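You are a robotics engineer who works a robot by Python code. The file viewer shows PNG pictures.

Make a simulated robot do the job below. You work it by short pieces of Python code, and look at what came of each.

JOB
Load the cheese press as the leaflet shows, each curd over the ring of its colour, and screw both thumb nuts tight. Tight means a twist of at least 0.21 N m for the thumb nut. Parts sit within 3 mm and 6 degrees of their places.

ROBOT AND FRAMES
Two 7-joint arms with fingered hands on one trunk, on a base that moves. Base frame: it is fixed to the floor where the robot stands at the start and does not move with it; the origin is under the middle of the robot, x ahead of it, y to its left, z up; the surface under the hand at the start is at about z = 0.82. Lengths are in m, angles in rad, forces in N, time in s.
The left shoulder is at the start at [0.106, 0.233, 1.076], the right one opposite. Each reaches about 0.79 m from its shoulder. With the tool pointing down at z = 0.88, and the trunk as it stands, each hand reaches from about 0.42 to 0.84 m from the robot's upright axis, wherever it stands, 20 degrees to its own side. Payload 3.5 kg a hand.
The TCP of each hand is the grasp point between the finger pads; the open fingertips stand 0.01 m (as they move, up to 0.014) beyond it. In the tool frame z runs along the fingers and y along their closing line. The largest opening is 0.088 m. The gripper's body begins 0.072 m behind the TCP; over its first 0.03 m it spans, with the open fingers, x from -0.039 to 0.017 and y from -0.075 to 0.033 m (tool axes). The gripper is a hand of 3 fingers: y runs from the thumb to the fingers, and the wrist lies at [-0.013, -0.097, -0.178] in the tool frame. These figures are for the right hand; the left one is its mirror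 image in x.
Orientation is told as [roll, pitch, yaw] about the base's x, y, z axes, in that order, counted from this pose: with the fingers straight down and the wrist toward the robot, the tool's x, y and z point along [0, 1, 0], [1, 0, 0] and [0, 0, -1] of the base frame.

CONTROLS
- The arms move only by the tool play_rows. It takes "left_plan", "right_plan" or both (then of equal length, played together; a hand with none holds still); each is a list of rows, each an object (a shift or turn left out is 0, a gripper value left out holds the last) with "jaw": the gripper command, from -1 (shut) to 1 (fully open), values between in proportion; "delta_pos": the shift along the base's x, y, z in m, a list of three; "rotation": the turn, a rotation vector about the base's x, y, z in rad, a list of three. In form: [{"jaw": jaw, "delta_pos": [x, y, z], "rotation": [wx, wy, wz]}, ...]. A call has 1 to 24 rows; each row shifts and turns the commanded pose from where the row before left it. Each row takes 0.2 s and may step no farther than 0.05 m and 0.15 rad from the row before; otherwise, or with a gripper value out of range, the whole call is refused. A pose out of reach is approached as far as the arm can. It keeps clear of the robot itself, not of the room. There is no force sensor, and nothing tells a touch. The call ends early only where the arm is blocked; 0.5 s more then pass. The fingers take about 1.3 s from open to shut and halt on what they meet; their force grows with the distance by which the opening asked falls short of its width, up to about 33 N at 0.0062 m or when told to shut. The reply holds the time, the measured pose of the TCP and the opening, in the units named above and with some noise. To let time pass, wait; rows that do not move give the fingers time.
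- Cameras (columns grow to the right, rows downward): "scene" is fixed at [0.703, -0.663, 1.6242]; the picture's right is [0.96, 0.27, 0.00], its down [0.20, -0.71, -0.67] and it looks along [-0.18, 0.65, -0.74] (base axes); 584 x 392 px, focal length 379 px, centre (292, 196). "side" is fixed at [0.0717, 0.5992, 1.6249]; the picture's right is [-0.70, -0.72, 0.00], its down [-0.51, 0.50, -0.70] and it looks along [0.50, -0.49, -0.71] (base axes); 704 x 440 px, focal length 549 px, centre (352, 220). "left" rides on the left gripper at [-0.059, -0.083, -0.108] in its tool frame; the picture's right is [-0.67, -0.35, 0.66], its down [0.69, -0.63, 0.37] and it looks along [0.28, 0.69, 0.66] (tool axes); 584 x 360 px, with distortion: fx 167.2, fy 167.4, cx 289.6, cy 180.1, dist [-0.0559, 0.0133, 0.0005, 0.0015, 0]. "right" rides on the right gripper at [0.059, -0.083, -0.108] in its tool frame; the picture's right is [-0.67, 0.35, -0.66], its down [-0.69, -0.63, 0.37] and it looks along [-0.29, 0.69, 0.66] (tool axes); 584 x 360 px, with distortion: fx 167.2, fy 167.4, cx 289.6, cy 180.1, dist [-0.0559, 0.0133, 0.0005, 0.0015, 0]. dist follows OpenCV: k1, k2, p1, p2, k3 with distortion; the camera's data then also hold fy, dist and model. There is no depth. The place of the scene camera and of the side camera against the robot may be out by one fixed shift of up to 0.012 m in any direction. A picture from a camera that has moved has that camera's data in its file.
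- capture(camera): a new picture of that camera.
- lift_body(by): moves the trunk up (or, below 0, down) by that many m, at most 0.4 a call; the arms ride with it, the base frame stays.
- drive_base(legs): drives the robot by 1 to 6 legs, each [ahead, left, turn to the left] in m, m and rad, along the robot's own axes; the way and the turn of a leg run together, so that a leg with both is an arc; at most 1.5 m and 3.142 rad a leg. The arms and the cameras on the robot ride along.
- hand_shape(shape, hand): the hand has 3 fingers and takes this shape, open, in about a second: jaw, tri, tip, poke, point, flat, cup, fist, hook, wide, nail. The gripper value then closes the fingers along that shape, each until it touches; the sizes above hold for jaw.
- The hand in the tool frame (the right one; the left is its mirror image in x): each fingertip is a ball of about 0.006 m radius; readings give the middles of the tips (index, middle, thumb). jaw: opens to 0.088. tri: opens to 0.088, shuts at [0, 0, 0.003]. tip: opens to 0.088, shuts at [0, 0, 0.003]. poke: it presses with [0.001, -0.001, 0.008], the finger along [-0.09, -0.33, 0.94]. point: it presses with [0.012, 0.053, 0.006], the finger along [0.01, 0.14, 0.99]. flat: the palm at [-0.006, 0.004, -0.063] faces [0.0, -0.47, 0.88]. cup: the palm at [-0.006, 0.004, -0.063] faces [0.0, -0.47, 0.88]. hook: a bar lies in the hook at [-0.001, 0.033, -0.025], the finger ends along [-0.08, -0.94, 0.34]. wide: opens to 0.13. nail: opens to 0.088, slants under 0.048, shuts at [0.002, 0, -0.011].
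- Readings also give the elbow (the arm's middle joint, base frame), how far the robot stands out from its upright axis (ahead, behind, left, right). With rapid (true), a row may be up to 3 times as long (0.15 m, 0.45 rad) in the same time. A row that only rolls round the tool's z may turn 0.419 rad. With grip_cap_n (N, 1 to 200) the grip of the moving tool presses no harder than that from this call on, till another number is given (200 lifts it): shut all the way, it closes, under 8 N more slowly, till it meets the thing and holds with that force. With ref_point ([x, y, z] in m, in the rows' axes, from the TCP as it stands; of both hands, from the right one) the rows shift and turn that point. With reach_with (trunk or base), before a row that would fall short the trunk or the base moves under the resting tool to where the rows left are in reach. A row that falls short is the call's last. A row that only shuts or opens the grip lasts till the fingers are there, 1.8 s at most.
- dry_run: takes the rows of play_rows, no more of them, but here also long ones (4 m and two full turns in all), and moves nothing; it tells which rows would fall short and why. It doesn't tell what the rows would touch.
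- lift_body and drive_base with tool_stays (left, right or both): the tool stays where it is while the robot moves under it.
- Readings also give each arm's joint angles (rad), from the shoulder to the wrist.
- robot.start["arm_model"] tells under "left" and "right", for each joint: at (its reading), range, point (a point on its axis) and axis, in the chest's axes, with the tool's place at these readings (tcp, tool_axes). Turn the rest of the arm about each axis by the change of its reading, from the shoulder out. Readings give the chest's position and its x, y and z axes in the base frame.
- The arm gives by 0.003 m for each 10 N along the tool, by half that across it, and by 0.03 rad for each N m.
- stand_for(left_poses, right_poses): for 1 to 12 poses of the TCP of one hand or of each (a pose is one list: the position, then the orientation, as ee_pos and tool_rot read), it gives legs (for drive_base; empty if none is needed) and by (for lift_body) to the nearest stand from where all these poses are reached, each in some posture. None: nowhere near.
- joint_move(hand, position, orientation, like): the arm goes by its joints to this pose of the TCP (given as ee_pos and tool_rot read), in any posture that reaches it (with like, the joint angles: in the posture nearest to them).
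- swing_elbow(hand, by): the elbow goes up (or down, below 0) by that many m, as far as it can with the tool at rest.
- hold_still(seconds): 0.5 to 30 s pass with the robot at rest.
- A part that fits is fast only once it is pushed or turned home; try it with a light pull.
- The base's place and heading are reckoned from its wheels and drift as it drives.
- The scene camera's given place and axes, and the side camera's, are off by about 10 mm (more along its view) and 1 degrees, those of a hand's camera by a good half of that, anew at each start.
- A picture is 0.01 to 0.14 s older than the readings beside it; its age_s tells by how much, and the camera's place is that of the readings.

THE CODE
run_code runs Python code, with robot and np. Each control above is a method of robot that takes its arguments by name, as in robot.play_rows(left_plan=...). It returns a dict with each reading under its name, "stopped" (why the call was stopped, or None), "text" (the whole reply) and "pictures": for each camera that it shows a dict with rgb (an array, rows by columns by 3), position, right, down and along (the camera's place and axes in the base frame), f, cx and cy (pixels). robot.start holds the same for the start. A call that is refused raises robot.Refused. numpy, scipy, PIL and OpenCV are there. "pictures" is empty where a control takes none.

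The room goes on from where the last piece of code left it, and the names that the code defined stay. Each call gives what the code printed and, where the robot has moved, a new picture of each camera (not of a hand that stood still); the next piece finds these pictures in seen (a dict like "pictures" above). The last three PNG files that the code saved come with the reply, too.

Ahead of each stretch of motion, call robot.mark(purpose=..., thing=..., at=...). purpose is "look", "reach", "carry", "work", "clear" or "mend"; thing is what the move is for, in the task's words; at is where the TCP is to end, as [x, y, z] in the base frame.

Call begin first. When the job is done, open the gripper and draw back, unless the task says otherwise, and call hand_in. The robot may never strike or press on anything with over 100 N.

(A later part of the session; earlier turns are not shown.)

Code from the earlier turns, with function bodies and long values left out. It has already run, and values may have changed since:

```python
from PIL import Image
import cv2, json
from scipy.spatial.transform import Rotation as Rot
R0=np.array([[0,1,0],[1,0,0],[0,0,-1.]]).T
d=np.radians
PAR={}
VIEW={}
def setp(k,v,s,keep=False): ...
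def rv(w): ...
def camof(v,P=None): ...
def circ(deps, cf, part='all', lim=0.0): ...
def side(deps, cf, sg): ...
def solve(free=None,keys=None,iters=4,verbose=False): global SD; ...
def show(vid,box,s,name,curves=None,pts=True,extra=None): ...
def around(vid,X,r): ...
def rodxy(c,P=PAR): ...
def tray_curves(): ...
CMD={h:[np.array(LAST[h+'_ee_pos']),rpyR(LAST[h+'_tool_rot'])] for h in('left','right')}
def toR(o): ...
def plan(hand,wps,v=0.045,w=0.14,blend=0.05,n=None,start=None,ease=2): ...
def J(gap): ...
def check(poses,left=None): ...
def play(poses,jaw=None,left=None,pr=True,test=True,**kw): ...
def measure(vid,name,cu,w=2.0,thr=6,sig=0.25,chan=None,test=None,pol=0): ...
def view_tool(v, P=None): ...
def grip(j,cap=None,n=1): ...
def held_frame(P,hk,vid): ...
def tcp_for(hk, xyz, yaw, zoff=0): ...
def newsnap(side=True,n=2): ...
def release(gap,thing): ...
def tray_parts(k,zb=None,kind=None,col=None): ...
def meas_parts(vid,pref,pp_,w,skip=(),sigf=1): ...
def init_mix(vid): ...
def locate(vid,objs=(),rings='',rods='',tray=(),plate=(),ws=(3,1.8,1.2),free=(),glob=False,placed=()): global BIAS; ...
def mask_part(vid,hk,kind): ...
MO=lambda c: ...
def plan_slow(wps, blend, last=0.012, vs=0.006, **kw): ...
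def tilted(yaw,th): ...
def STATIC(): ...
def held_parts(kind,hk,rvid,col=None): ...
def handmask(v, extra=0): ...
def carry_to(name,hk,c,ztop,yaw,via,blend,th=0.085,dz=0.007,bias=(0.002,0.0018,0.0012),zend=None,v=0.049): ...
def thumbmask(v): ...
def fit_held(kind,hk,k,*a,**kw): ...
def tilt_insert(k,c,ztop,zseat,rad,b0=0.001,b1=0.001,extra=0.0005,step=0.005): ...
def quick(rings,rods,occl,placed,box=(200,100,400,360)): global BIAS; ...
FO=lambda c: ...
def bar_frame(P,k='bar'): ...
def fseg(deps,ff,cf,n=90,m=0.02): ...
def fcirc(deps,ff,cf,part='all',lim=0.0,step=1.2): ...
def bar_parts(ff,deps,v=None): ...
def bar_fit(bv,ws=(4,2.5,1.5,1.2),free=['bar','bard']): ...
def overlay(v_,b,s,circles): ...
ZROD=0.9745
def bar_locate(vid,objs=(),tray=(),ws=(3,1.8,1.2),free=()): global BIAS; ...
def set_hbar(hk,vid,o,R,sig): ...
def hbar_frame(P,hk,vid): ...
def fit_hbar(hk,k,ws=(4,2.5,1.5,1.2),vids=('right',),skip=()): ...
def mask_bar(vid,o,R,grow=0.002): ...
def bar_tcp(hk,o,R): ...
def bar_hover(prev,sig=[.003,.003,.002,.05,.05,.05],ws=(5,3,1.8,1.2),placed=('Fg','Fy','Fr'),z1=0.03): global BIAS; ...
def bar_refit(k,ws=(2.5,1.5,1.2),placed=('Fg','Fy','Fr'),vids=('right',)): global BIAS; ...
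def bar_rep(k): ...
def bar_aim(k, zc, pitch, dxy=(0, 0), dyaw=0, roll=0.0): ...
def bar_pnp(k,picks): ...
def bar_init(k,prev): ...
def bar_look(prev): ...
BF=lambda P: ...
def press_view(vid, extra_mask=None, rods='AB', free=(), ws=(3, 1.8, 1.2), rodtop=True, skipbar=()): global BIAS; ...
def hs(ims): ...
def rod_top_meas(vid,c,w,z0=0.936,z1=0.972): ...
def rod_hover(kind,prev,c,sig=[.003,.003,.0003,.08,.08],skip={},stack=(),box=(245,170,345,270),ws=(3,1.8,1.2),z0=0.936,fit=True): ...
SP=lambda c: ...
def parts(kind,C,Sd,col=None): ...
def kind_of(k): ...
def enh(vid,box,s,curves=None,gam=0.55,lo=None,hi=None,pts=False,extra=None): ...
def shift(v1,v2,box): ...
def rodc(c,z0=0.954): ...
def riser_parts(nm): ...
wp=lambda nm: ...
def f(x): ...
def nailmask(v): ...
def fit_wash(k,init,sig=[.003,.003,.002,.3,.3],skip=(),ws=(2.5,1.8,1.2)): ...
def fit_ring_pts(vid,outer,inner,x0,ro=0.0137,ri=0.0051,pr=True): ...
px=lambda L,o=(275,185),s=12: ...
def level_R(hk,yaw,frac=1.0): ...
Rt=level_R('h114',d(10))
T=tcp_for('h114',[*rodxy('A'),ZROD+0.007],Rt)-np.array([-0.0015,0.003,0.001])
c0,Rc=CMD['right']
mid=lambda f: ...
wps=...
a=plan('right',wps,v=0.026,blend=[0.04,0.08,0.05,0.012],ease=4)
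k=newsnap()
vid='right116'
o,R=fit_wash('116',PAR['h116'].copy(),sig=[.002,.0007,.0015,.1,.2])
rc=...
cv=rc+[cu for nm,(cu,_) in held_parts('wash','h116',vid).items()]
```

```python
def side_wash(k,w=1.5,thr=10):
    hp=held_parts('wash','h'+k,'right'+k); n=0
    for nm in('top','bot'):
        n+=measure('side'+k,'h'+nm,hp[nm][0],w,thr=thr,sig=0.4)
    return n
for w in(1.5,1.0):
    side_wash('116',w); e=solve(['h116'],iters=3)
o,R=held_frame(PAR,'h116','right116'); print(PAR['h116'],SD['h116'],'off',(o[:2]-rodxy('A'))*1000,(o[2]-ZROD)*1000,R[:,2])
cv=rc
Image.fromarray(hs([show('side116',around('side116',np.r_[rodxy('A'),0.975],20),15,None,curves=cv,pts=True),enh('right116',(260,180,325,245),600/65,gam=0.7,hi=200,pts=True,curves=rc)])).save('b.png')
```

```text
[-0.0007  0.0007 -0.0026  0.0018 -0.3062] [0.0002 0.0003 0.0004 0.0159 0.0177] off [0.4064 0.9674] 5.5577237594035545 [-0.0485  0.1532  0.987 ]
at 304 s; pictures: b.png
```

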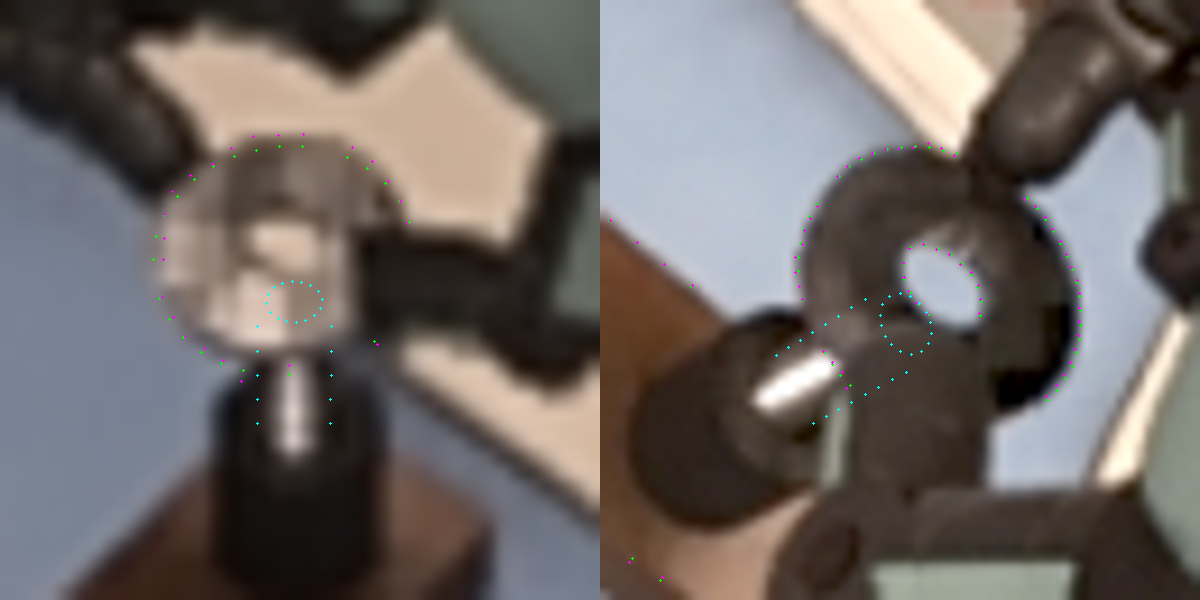

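```python
c0,Rc=CMD['right']
r=play([(c0+[-0.0004,-0.001,-0.002],Rc),(c0+[-0.0004,-0.001,-0.0045],Rc),(c0+[-0.0004,-0.001,-0.0065],Rc)])
def wash_view(prev,c,z0=0.953):
    k=newsnap(); vid='right'+k; hk='h'+k; init_mix(vid)
    setp(hk,PAR[prev],1); mask_part(vid,hk,'wash')
    press_view(vid,extra_mask=[SP('A'),SP('B')])
    o,R=fit_wash(k,PAR[prev].copy(),sig=[.002,.0004,.0008,.05,.2],ws=(2,1.5,1.0))
    print(k,'off',(o[:2]-rodxy(c))*1000,(o[2]-ZROD)*1000)
    rc=[side([],lambda P:(*rodxy(c,P),z0,ZROD-0.002,0.004),sg) for sg in(1,-1)]+[circ([],lambda P:(*rodxy(c,P),ZROD,0.003))]
    cv=rc+[cu for nm,(cu,_) in held_parts('wash',hk,vid).items()]
    Image.fromarray(hs([enh(vid,(260,180,325,245),600/65,gam=0.7,hi=200,pts=True,curves=rc)]+[show(cam+k,around(cam+k,np.r_[rodxy(c),0.97],n),600/(2*n),None,curves=c_,pts=False) for cam,n,c_ in(('side',20,cv),('scene',14,cv))])).save('b.png')
    return k
k=wash_view('h116','A')
```

```text
t 304.4 stop None pos [0.4965 0.1728 0.9724] rot [ 0.148 -0.022  0.169] gap 0.0207 
   tips [[0.0021, 0.0159, -0.0108], [-0.0071, -0.0018, -0.0488], [0.0019, -0.0188, -0.0108]] q [1.948, 1.084, -1.346, 2.211, -2.459, 1.635, -1.923]
   err mm [0.4991 3.6441 1.4099] rot [ 0.0074  0.0042 -0.0036]
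right117 0.176 tcp [0.4952 0.1723 0.9715] [0.0002 0.0002 0.0002] bias [-0.0008  0.0031  0.0005  0.0055  0.001  -0.0066]
h117 0.112 [-0.0006  0.0007 -0.0023 -0.0217 -0.1036] [0.0002 0.0003 0.0004 0.0173 0.0162] bottom [0.496  0.1714 0.9737] axis [-0.0388 -0.0491  0.998 ]
117 off [ 0.0584 -0.8925] -0.7691757130648957
at 304 s; pictures: scene, right, side, b.png
```

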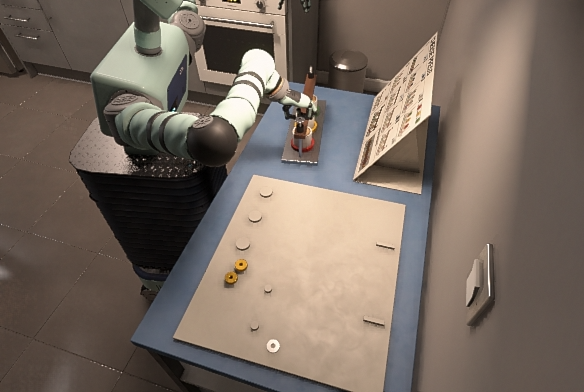

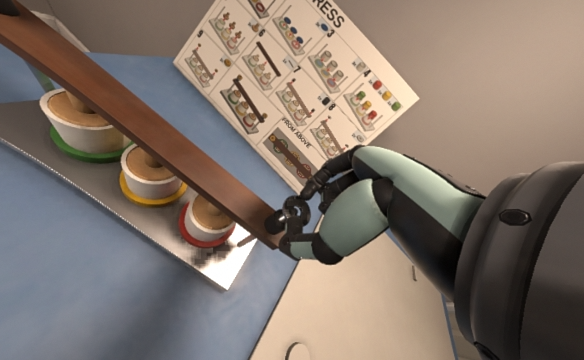

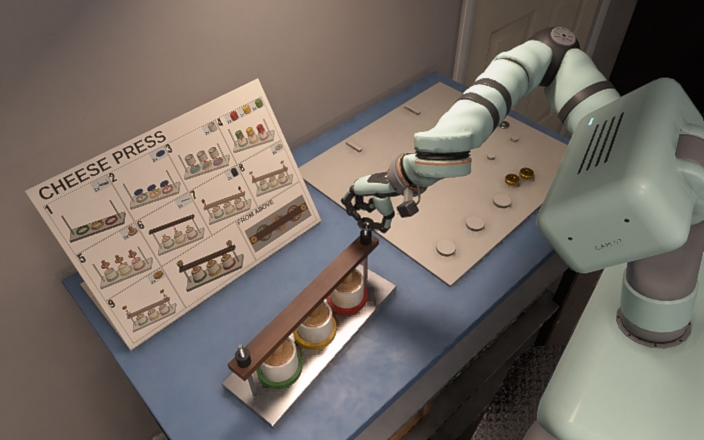

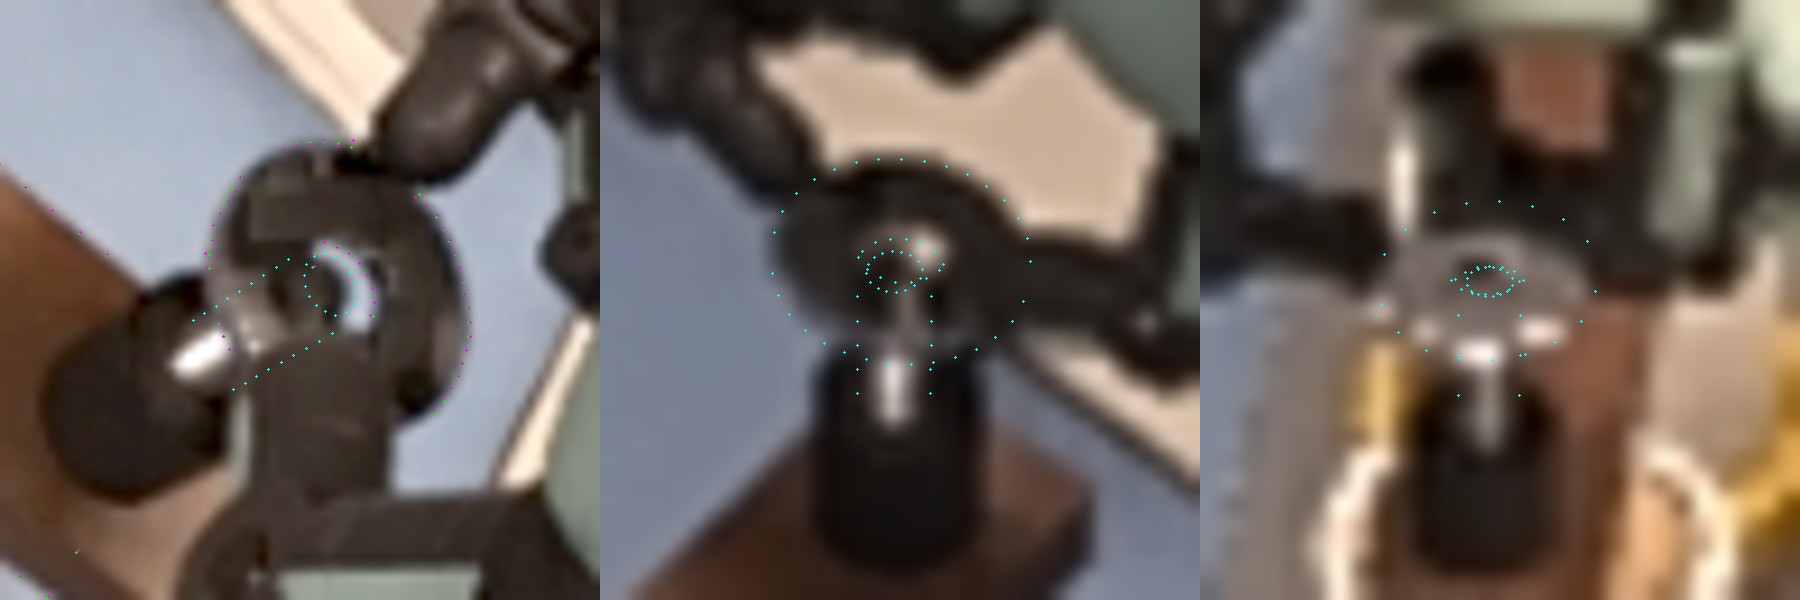

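```python
c0,Rc=CMD['right']
r=play([(c0+[0,0.0008,-0.0003],Rc),(c0+[0,0.0008,-0.002],Rc),(c0+[0,0.0008,-0.004],Rc)])
k=wash_view('h117','A')
```

```text
t 305.4 stop None pos [0.4946 0.1734 0.9672] rot [ 0.149 -0.022  0.169] gap 0.0206 
   tips [[0.0028, 0.015, -0.0105], [-0.0071, -0.0018, -0.0488], [0.0019, -0.0188, -0.0108]] q [1.943, 1.079, -1.351, 2.215, -2.471, 1.634, -1.913]
   err mm [-1.4009  3.4441  0.2099] rot [ 0.0083  0.0044 -0.0036]
right118 0.169 tcp [0.4945 0.1731 0.9672] [0.0002 0.0002 0.0002] bias [-0.0015  0.0031  0.0002  0.0056  0.0013 -0.0071]
h118 0.096 [-0.001   0.0007 -0.002  -0.0231 -0.1565] [0.0002 0.0003 0.0004 0.0175 0.0182] bottom [0.4954 0.1719 0.969 ] axis [-0.0487  0.0028  0.9988]
118 off [-0.5961 -0.3574] -5.4535439389727935
at 305 s; pictures: scene, right, side, b.png
```

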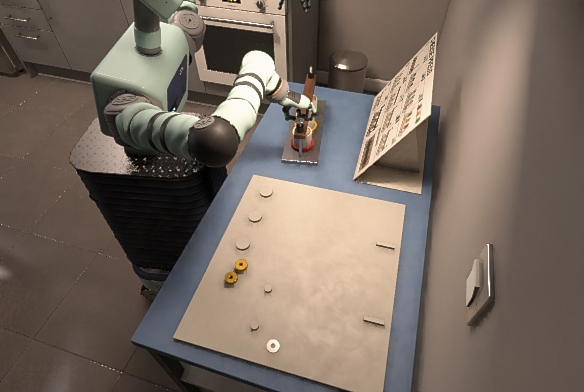

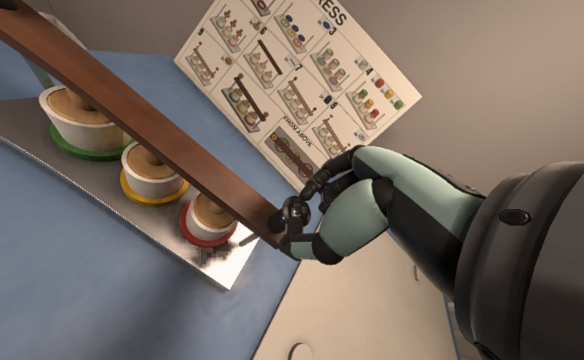

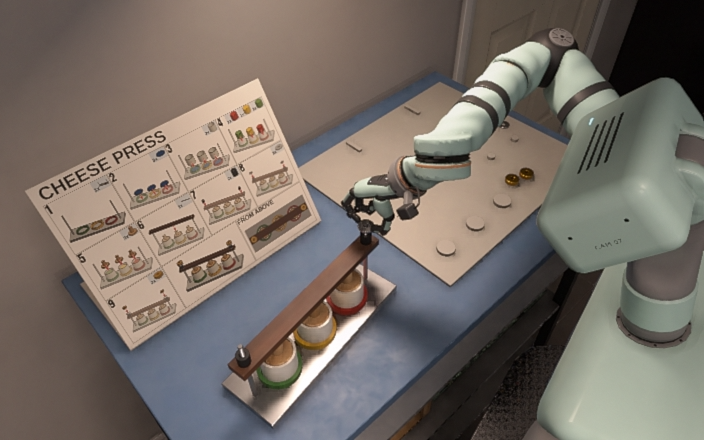

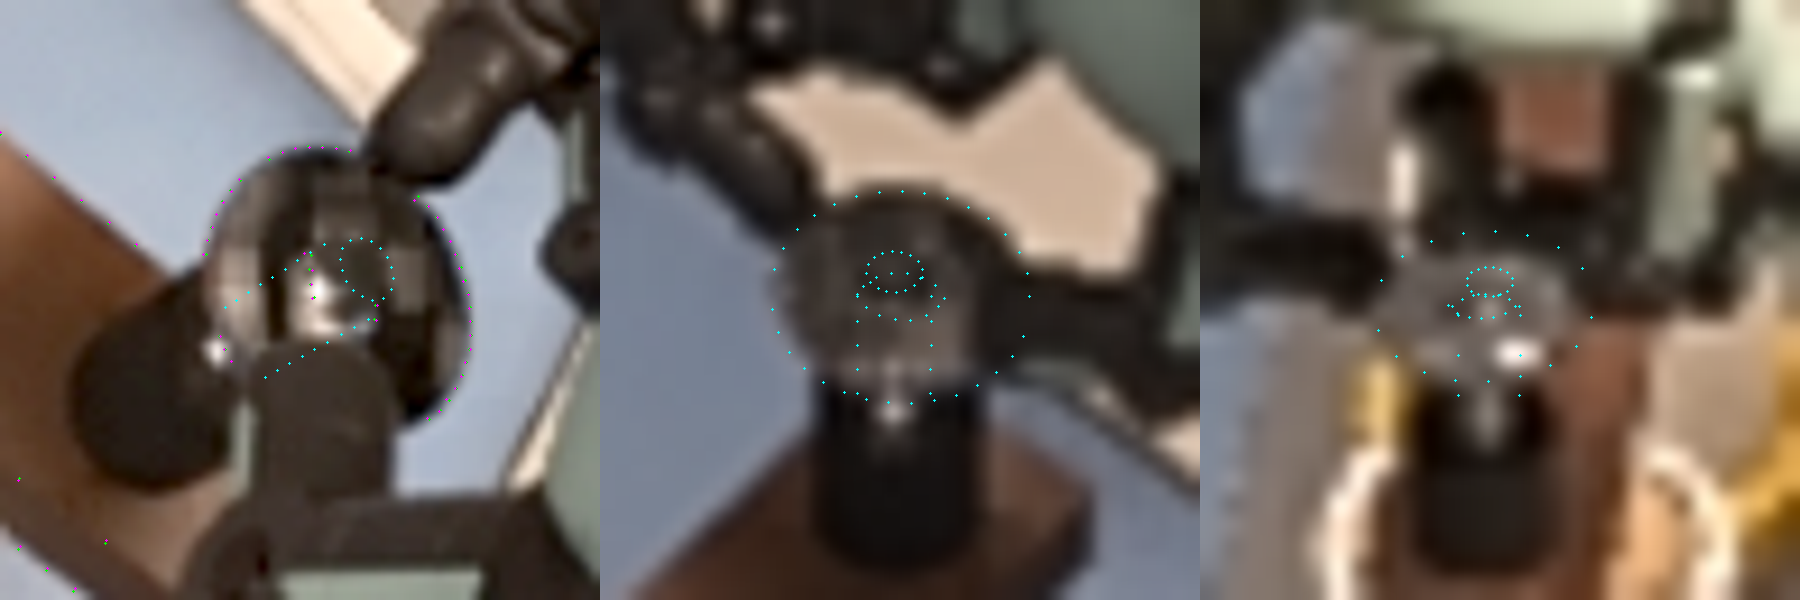

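```python
c0,Rc=CMD['right']
r=play([(c0+[0.0006,0.0003,-z],Rc) for z in(0.003,0.007,0.011,0.0138,0.015)])
k=wash_view('h118','A')
```

```text
t 306.6 stop None pos [0.4966 0.1726 0.9536] rot [ 0.148 -0.022  0.169] gap 0.0207 
   tips [[0.0028, 0.015, -0.0105], [-0.0071, -0.0018, -0.0488], [0.0019, -0.0188, -0.0108]] q [1.915, 1.072, -1.37, 2.222, -2.508, 1.62, -1.89]
   err mm [-0.0009  2.3441  1.6099] rot [ 0.0074  0.0042 -0.0036]
right119 0.183 tcp [0.4957 0.1728 0.9533] [0.0002 0.0002 0.0002] bias [-0.0009  0.0025  0.0014  0.0055  0.0011 -0.0072]
h119 0.121 [-0.001   0.0008 -0.002  -0.0084 -0.1387] [0.0002 0.0003 0.0004 0.0251 0.0199] bottom [0.4966 0.1717 0.9552] axis [-0.0315 -0.0124  0.9994]
119 off [ 0.6393 -0.6171] -19.34811620638399
at 307 s; pictures: scene, right, side, b.png
```

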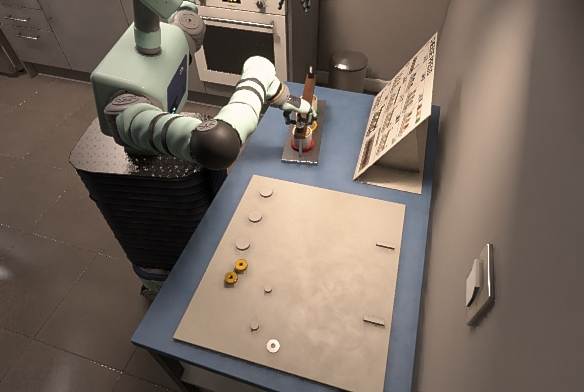

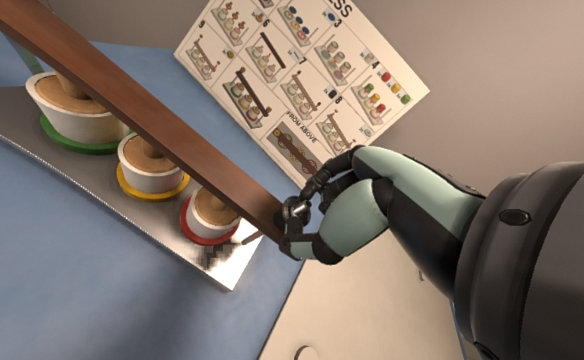

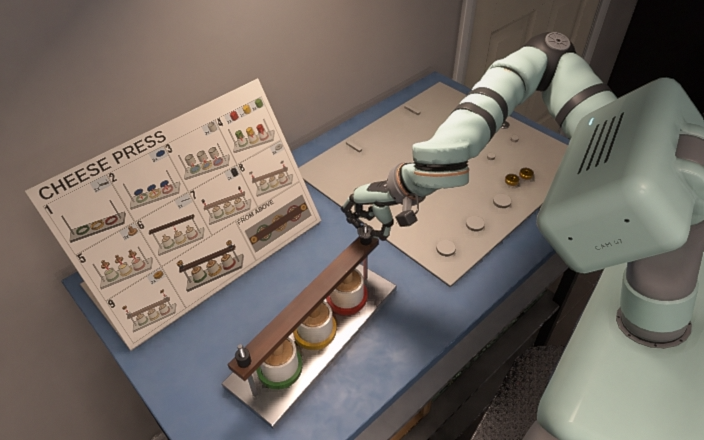

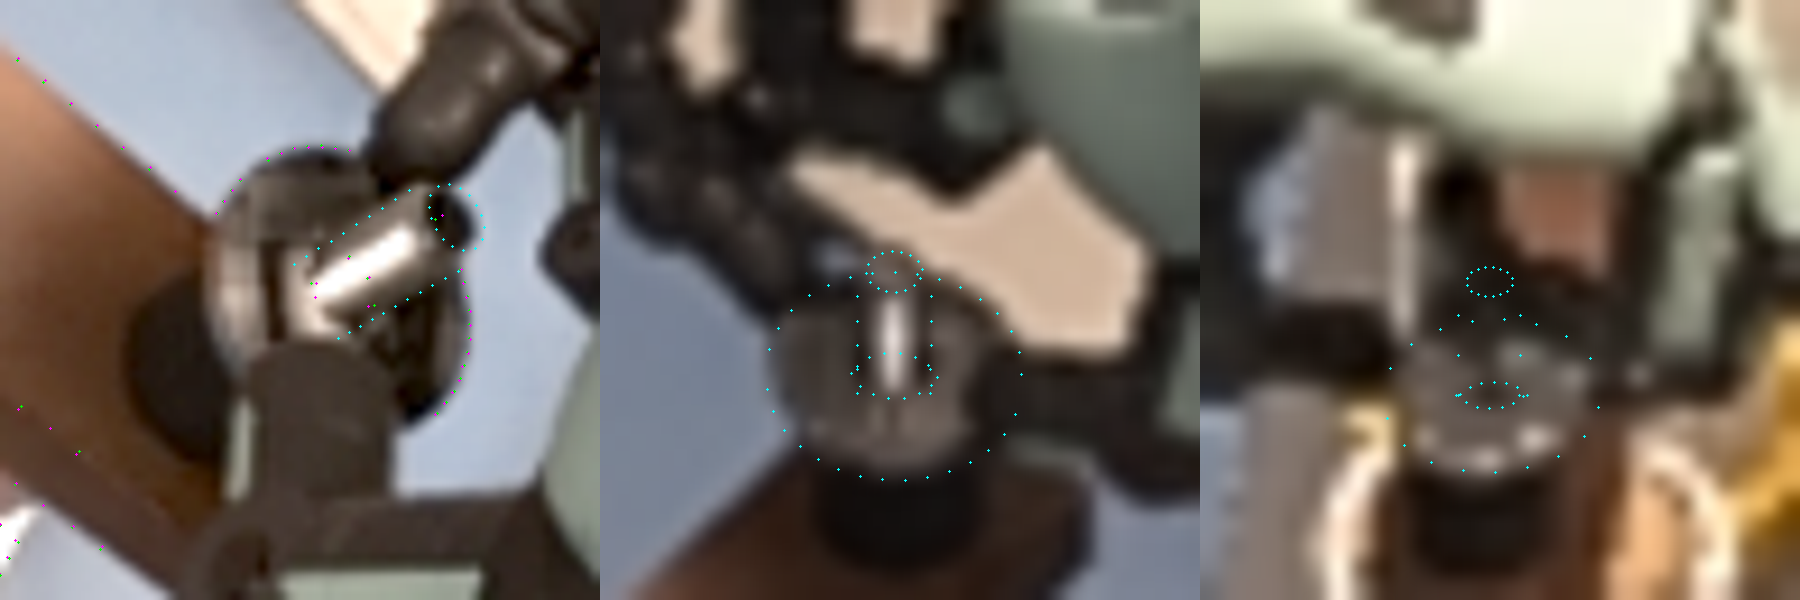

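```python
c0,Rc=CMD['right']
r=play([(c0+[-0.0002,0.0003,-0.0012],Rc)])
r=release(0.038,'washer')
for kk in('104','105','112','113'):
    v=VIEW['right'+kk]
    if 'v_right'+kk not in PAR: init_mix('right'+kk)
    keep=PAR.get('h'+kk)
    fit_wash(kk,[-0.0005,0.0005,-0.003,-0.016,-0.004],sig=[.002,.002,.0005,.002,.002],ws=(2,1.5,1))
k=newsnap(); vid='right'+k
Image.fromarray(hs([enh(vid,(260,180,325,245),600/65,gam=0.7,hi=200)]+[show(cam+k,around(cam+k,np.r_[rodxy('A'),0.96],n),600/(2*n),None,pts=False) for cam,n in(('side',20),('scene',14))])).save('b.png')
```

```text
t 307.1 stop None pos [0.4954 0.1737 0.9518] rot [ 0.149 -0.022  0.169] gap 0.0207 
   tips [[0.0028, 0.015, -0.0105], [-0.0071, -0.0018, -0.0488], [0.0019, -0.0188, -0.0108]] q [1.915, 1.066, -1.372, 2.22, -2.512, 1.62, -1.887]
   err mm [-1.0009  3.1441  1.0099] rot [ 0.0083  0.0044 -0.0036]
t 308.6 stop None pos [0.4952 0.1737 0.9517] rot [ 0.148 -0.022  0.169] gap 0.0376 
   tips [[0.001, 0.0243, -0.0112], [-0.0065, -0.0033, -0.0403], [0.0007, -0.0268, -0.0108]] q [1.915, 1.066, -1.372, 2.22, -2.512, 1.62, -1.887]
h104 0.085 [ 0.0005 -0.     -0.0029 -0.0159 -0.0039] [0.0002 0.0003 0.0004 0.002  0.002 ] bottom [ 0.643  -0.3138  0.827 ] axis [ 0.0032 -0.004   1.    ]
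h105 0.091 [-0.      0.0014 -0.0034 -0.0162 -0.0042] [0.0002 0.0003 0.0003 0.002  0.002 ] bottom [ 0.6449 -0.3137  0.8266] axis [ 0.002  -0.0038  1.    ]
h112 0.11 [ 0.0004 -0.0016 -0.0027 -0.0153 -0.0037] [0.0002 0.0004 0.0004 0.002  0.002 ] bottom [ 0.5751 -0.2379  0.8275] axis [ 0.0014 -0.0006  1.    ]
h113 0.099 [-0.0007  0.0019 -0.0031 -0.0158 -0.0038] [0.0002 0.0004 0.0004 0.002  0.002 ] bottom [ 0.5775 -0.239   0.8259] axis [-0.0013 -0.0005  1.    ]
at 309 s; pictures: scene, right, side, b.png
```

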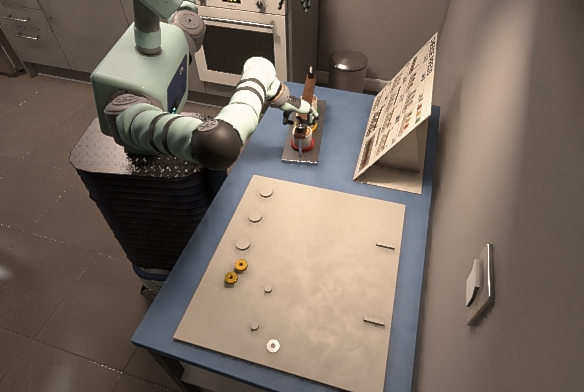

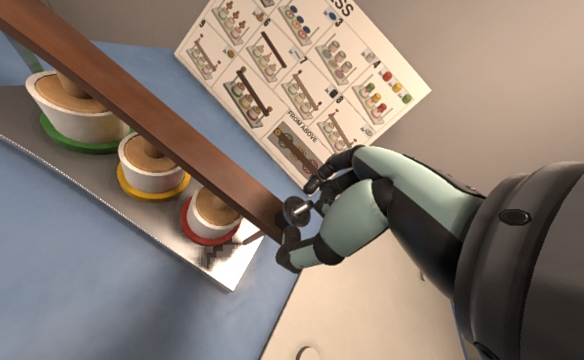

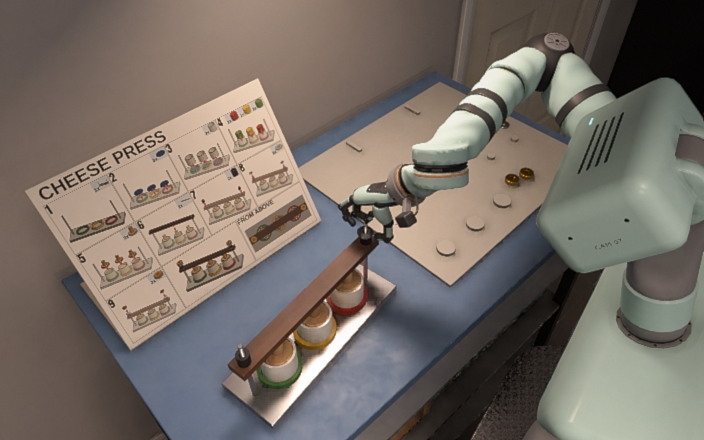

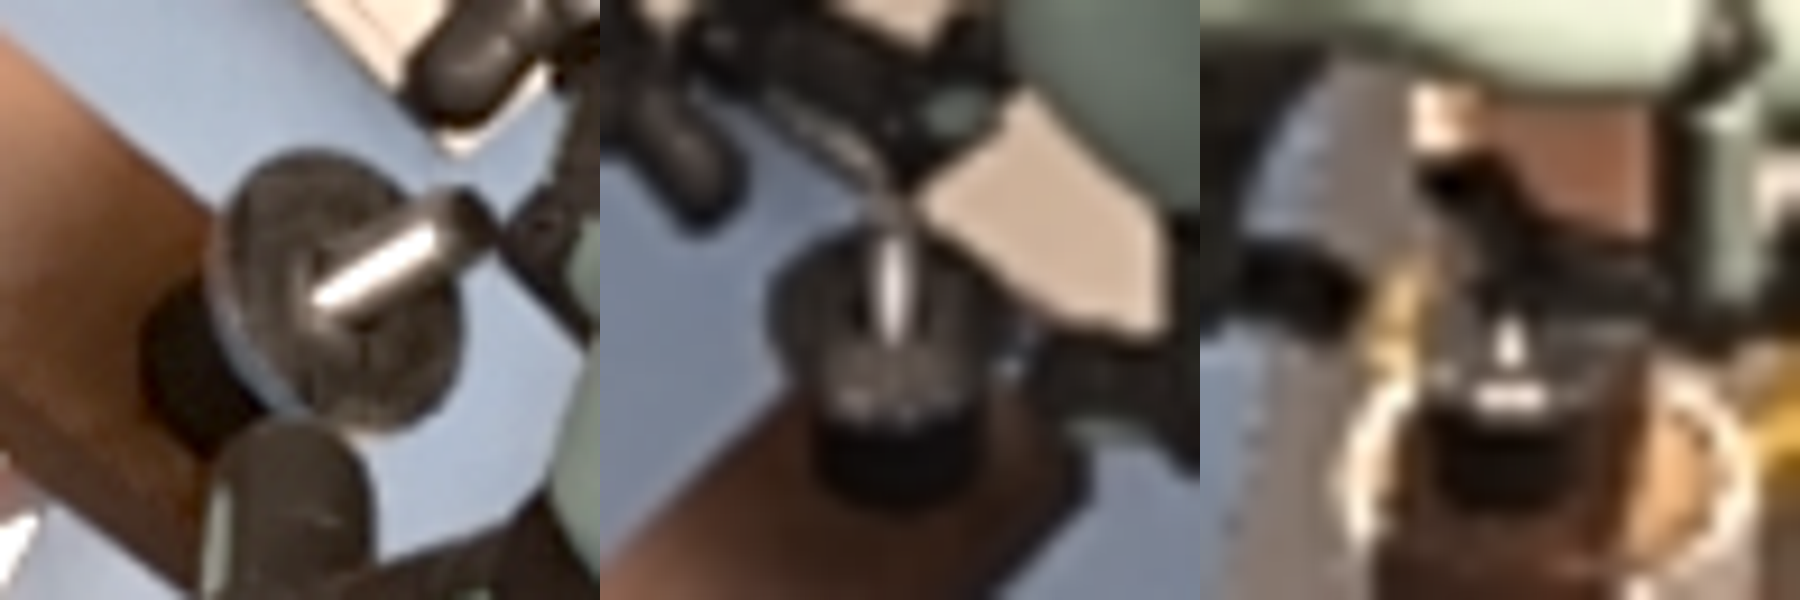

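```python
print(k)
T,R=view_tool('right119')
pts=np.array([T+R@np.array([0,y,z]) for y in(-0.03,-0.04,-0.05,-0.06) for z in(-0.0037,-0.0117,-0.0217,-0.0317)])
Image.fromarray(hs([show(cam+k,around(cam+k,T+R@np.array([0,-0.03,-0.02]),n),800/(2*n),None,pts=False,extra=pts) for cam,n in(('side',35),('scene',25))])).save('b.png')
Image.fromarray(show('right'+k,(240,180,360,300),7,None,pts=False,extra=pts)).save('a.png')
```

```text
120
at 309 s; pictures: b.png, a.png
```

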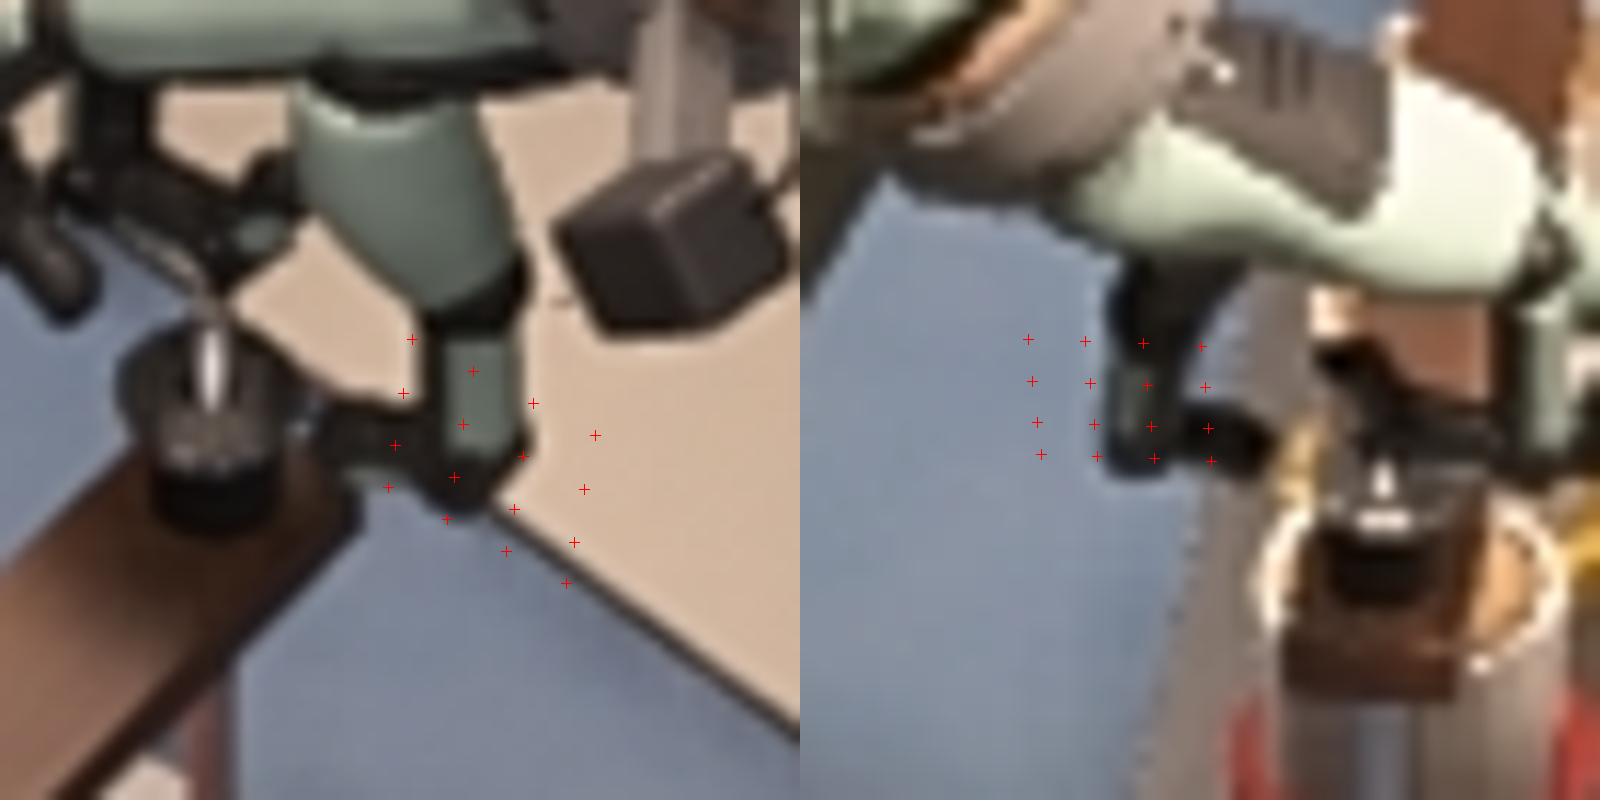

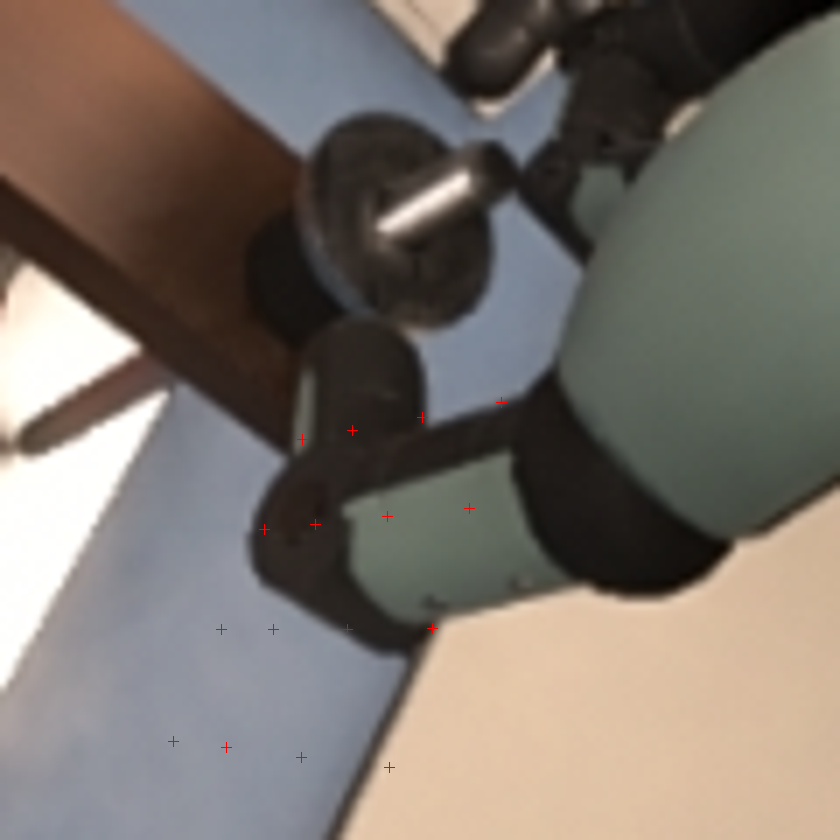

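```python
c0,Rc=CMD['right']
for yw in(-8,-11,-13,-15):
    Rt=tilted(d(yw),0.02)
    mid=lambda f: rv(f*Rot.from_matrix(Rt@Rc.T).as_rotvec())@Rc
    Tw=np.r_[PAR['w2'],0.84]-np.array([-0.0007,0.003,0.001])
    wps=[(c0+[0,0,0.05],Rc),((0.53,0.03,0.99),mid(0.35)),(Tw+[0,0.01,0.04],Rt),(Tw,Rt),(Tw+[0,0,-0.021],Rt)]
    a=plan('right',wps,v=0.049,blend=[0.02,0.1,0.03,0.005],ease=3)
    print(yw,len(a),check(a)[:300])
print(PAR.get('rs1'),PAR['w2'])
```

```text
-8 17 right hand would fall short: row 15 (row 15: joint 7 at its end (1 is at the shoulder); short by 0.035 m and 0.0 rad; another posture of the arm reaches the last pose; with reach_with the robot looks for a place from which the rows are in reach)
-11 17 every row is in reach
-13 17 every row is in reach
-15 17 every row is in reach
[ 0.5362 -0.3583] [ 0.5866 -0.3881]
at 309 s; pictures: scene, side
```

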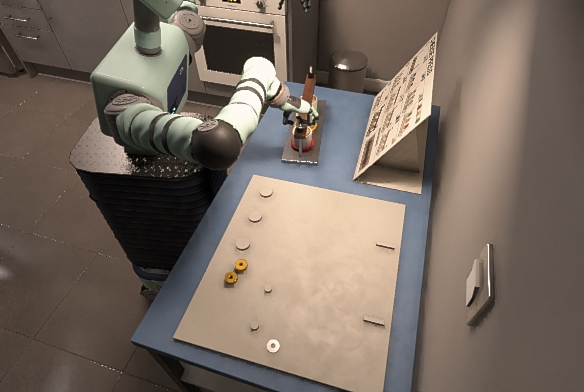

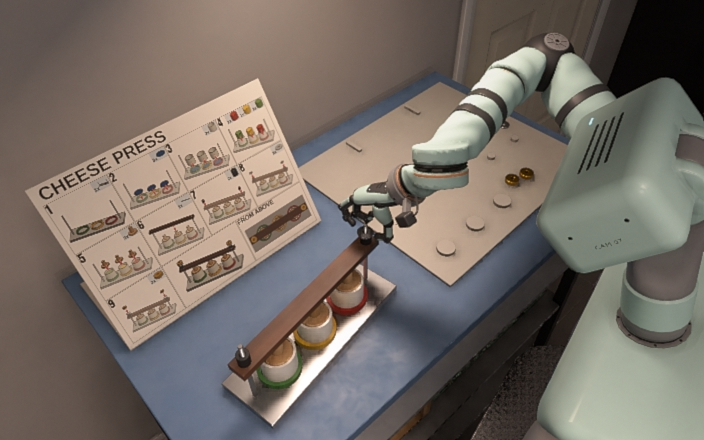

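```python
c0,Rc=CMD['right']; y=d(-14)
Rt=tilted(y,0.02)
mid=lambda f: rv(f*Rot.from_matrix(Rt@Rc.T).as_rotvec())@Rc
Tw=np.r_[PAR['w2'],0.836]-np.array([-0.0007,0.003,0.001])
robot.mark(purpose='reach',thing='washer',at=[float(PAR['w2'][0]),float(PAR['w2'][1]),0.823])
wps=[(c0+[0,0,0.055],Rc),((0.53,0.03,0.99),mid(0.35)),(Tw+[0,0.01,0.045],Rt),(Tw,Rt)]
a=plan_slow(wps,[0.02,0.1,0.03],last=0.008,vs=0.008,v=0.049)
print(len(a),[p.round(3) for p,_ in a[:5]])
r=play(a)
k=newsnap(False); vid='right'+k; init_mix(vid)
locate(vid,[],tray=list(tray_curves()))
q=camof(VIEW[vid])
Image.fromarray(show(vid,(230,150,370,300),6,None,pts=False,curves=[cu for nm,(cu,_) in tray_parts('w2').items()]+[circ([],lambda P:(*P['rs1'],0.8347,0.0086))])).save('a.png'); print(k)
```

```text
18 [array([0.496, 0.171, 0.962]), array([0.496, 0.171, 0.986]), array([0.502, 0.148, 1.003]), array([0.513, 0.102, 0.998]), array([0.523, 0.057, 0.992])]
t 313.3 stop None pos [ 0.586  -0.388   0.8352] rot [ 0.002  0.019 -0.25 ] gap 0.0378 
   tips [[0.001, 0.0243, -0.0112], [-0.0065, -0.0033, -0.0403], [0.0007, -0.0268, -0.0108]] q [1.312, 1.911, -1.607, 1.504, -1.595, 0.553, -2.857]
   err mm [-1.2941  3.1054  0.2   ] rot [ 0.0017 -0.0015 -0.0057]
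right121 0.033 tcp [ 0.5871 -0.3885  0.8355] bias [-0.0002  0.0026  0.0005  0.0016 -0.0014 -0.005 ]
121
at 313 s; pictures: scene, right, side, a.png
```

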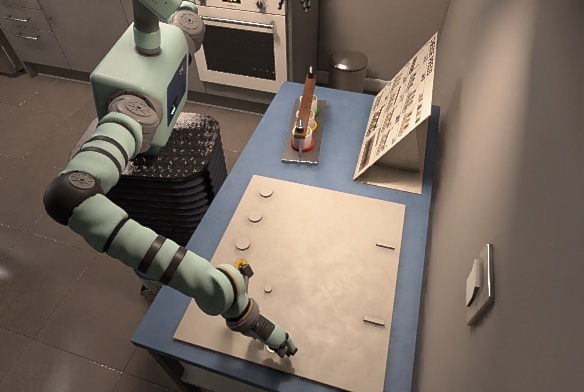

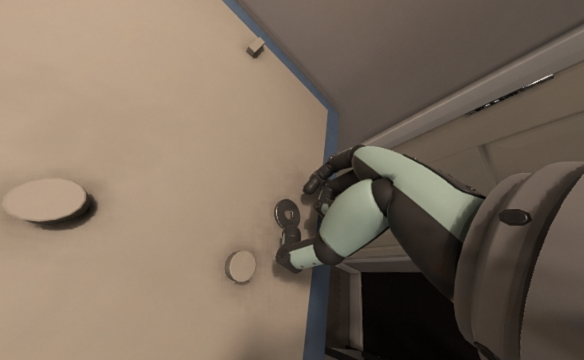

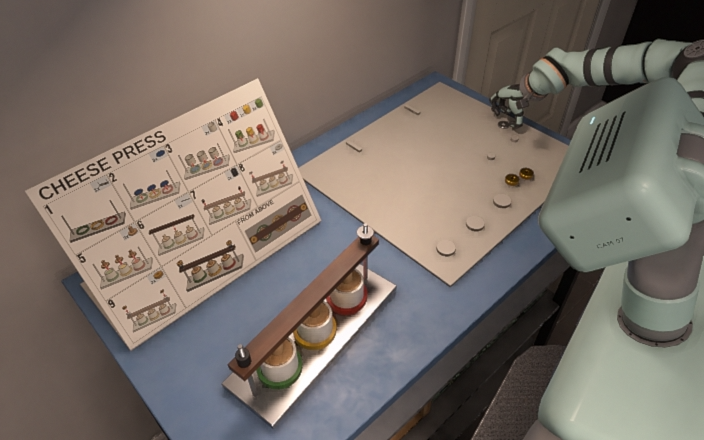

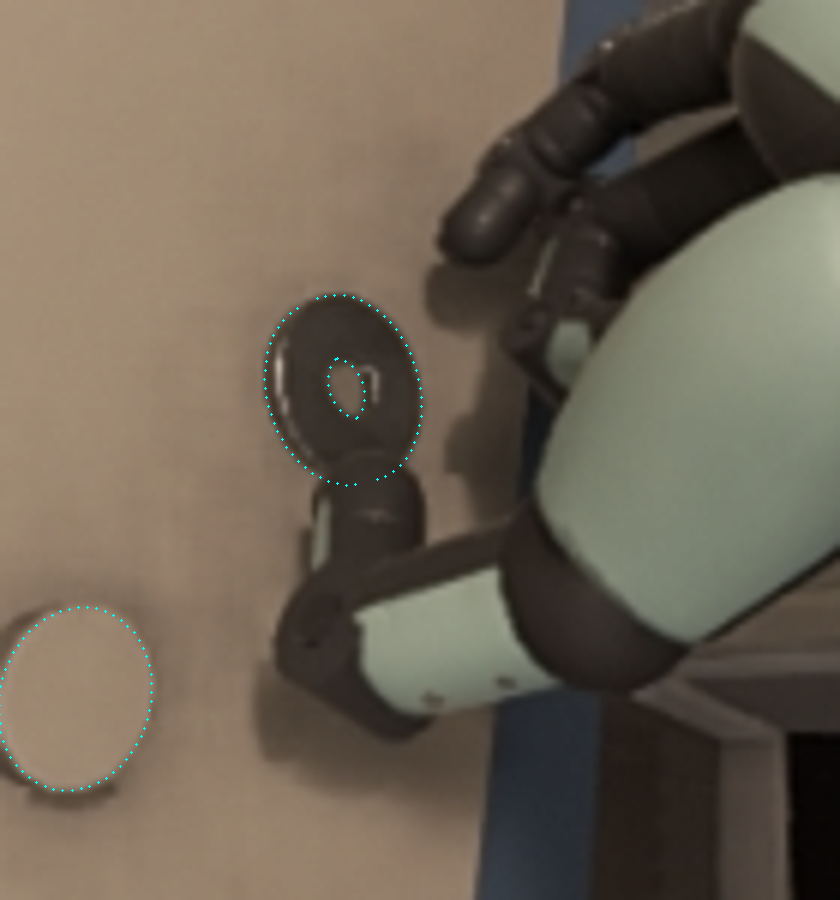

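```python
VIEW[vid]['mask']=nailmask(VIEW[vid])|VIEW[vid]['mask']*False
m=np.zeros((360,584),np.uint8); cv2.fillPoly(m,[np.array([(280,228),(288,224),(298,226),(302,240),(280,240)],np.int32)],1); VIEW[vid]['mask']=m>0
for w in(2,1.2):
    meas_parts(vid,'w2',tray_parts('w2'),w,skip=('hn','hf')); solve(['v_'+vid])
T,R=view_tool(vid); print(T,'in tool',R.T@(np.r_[PAR['w2'],0.8267]-T))
tgt=np.r_[PAR['w2'],0.8267]-R@np.array([0.0001,0.0003,-0.0026])
dl=tgt-T; print(dl)
c0,Rc=CMD['right']
a=[(c0+np.r_[dl[:2],dl[2]*f],Rc) for f in(0.45,0.85,1.0)]
r=play(a,[J(0.034)]*3)
k=newsnap(False); vid='right'+k; init_mix(vid)
o,R=fit_wash(k,[0,0.0005,-0.003,-0.018,-0.002],sig=[.002,.002,.0005,.002,.002],ws=(2,1.5,1),skip=('hn','hf'))
Image.fromarray(hs([show(vid,(265,175,335,245),9,None),show('right104',(265,175,335,245),9,None)])).save('a.png')
```

```text
[ 0.5869 -0.3886  0.8355] in tool [ 0.0004 -0.0003  0.0088]
[-0.0007  0.0005 -0.0114]
t 314.2 stop None pos [ 0.586  -0.3888  0.8244] rot [ 0.004  0.019 -0.25 ] gap 0.0333 
   tips [[0.0013, 0.022, -0.0098], [-0.0065, -0.0033, -0.0403], [-0.0001, -0.023, -0.0119]] q [1.292, 1.897, -1.618, 1.504, -1.602, 0.517, -2.824]
   err mm [-0.5868  1.8235  0.7727] rot [ 0.0036 -0.0019 -0.0057]
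h122 0.086 [-0.0001  0.0007 -0.0029 -0.0179 -0.0021] [0.0002 0.0003 0.0004 0.002  0.002 ] bottom [ 0.5867 -0.3886  0.8272] axis [ 0.0007 -0.0025  1.    ]
at 314 s; pictures: scene, right, side, a.png
```

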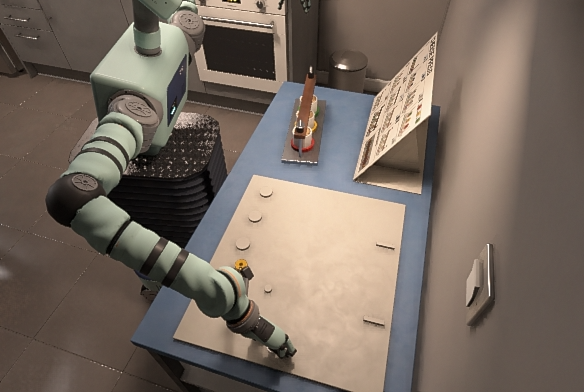

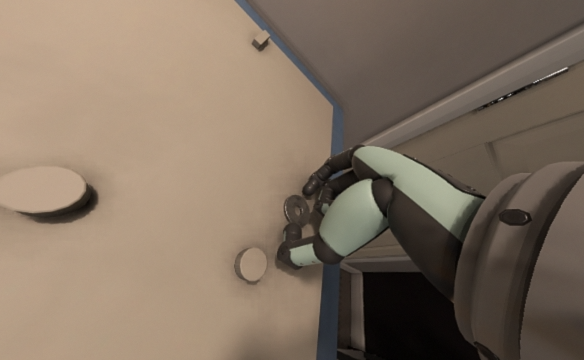

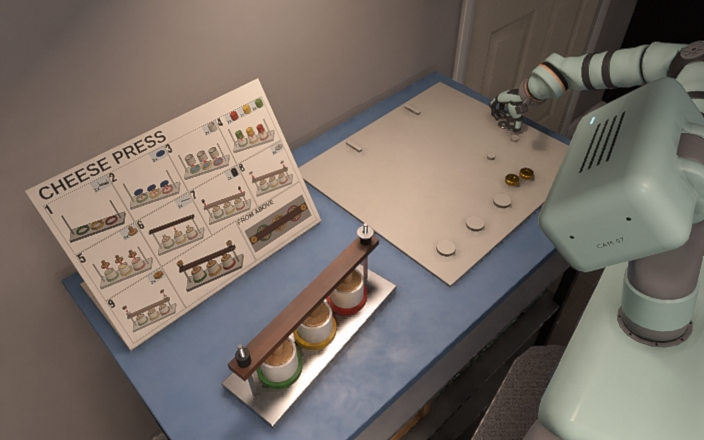

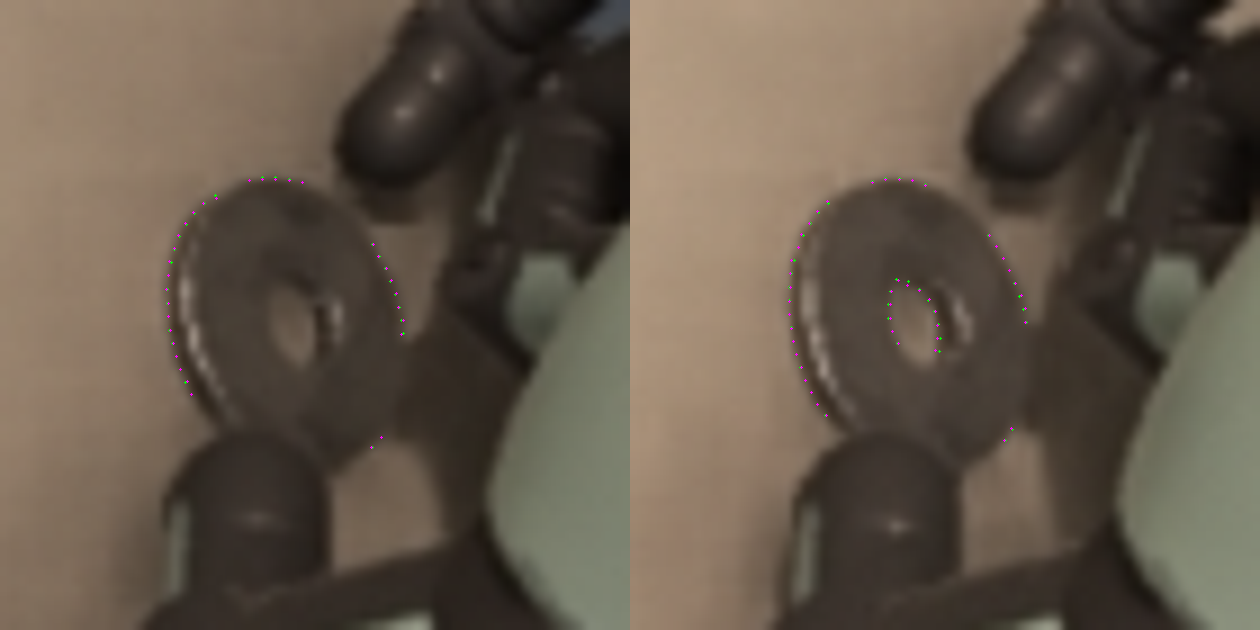

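```python
T,R=view_tool('right122')
dxy=(R@np.array([-0.0004,0.0002,0]))[:2]
c0,Rc=CMD['right']
r=play([(c0+np.r_[dxy,-0.0031],Rc)])
k=newsnap(False); vid='right'+k; init_mix(vid)
o,R=fit_wash(k,[0,0.0005,-0.0034,-0.018,-0.002],sig=[.002,.002,.0002,.002,.002],ws=(2,1.5,1),skip=('hn','hf'))
if abs(PAR['h'+k][0]-0.0001)<0.00045:
    r=grip(-1,5,n=2)
    k=newsnap(False); vid='right'+k; init_mix(vid)
    o,R=fit_wash(k,[0,0.0014,-0.0034,-0.018,-0.002],sig=[.002,.002,.0002,.002,.002],ws=(2,1.5,1),skip=('hn','hf'))
Image.fromarray(hs([show(vid,(265,175,335,245),9,None),show('right105',(265,175,335,245),9,None)])).save('a.png')
```

```text
t 314.8 stop None pos [ 0.5851 -0.3883  0.8223] rot [ 0.002  0.015 -0.25 ] gap 0.0341 
   tips [[0.0011, 0.022, -0.0107], [-0.0065, -0.0033, -0.0403], [0.0002, -0.023, -0.0111]] q [1.286, 1.894, -1.62, 1.501, -1.6, 0.506, -2.82]
   err mm [-1.582   2.7604  1.7727] rot [ 0.0007 -0.0053 -0.0057]
h123 0.071 [-0.0001  0.0012 -0.0034 -0.0178 -0.0019] [0.0001 0.0002 0.0002 0.002  0.002 ] bottom [ 0.5869 -0.3886  0.8264] axis [-0.0027  0.0001  1.    ]
t 316.4 stop None pos [ 0.5852 -0.3885  0.8218] rot [ 0.002  0.017 -0.25 ] gap 0.0229 
   tips [[0.0018, 0.0158, -0.011], [-0.0076, -0.0031, -0.0448], [0.001, -0.0181, -0.012]] q [1.286, 1.892, -1.62, 1.499, -1.599, 0.508, -2.822]
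h124 0.097 [-0.0003  0.0016 -0.0035 -0.0182 -0.0023] [0.0001 0.0002 0.0002 0.002  0.002 ] bottom [ 0.5871 -0.3897  0.8258] axis [-0.0014  0.0002  1.    ]
at 316 s; pictures: scene, right, side, a.png
```

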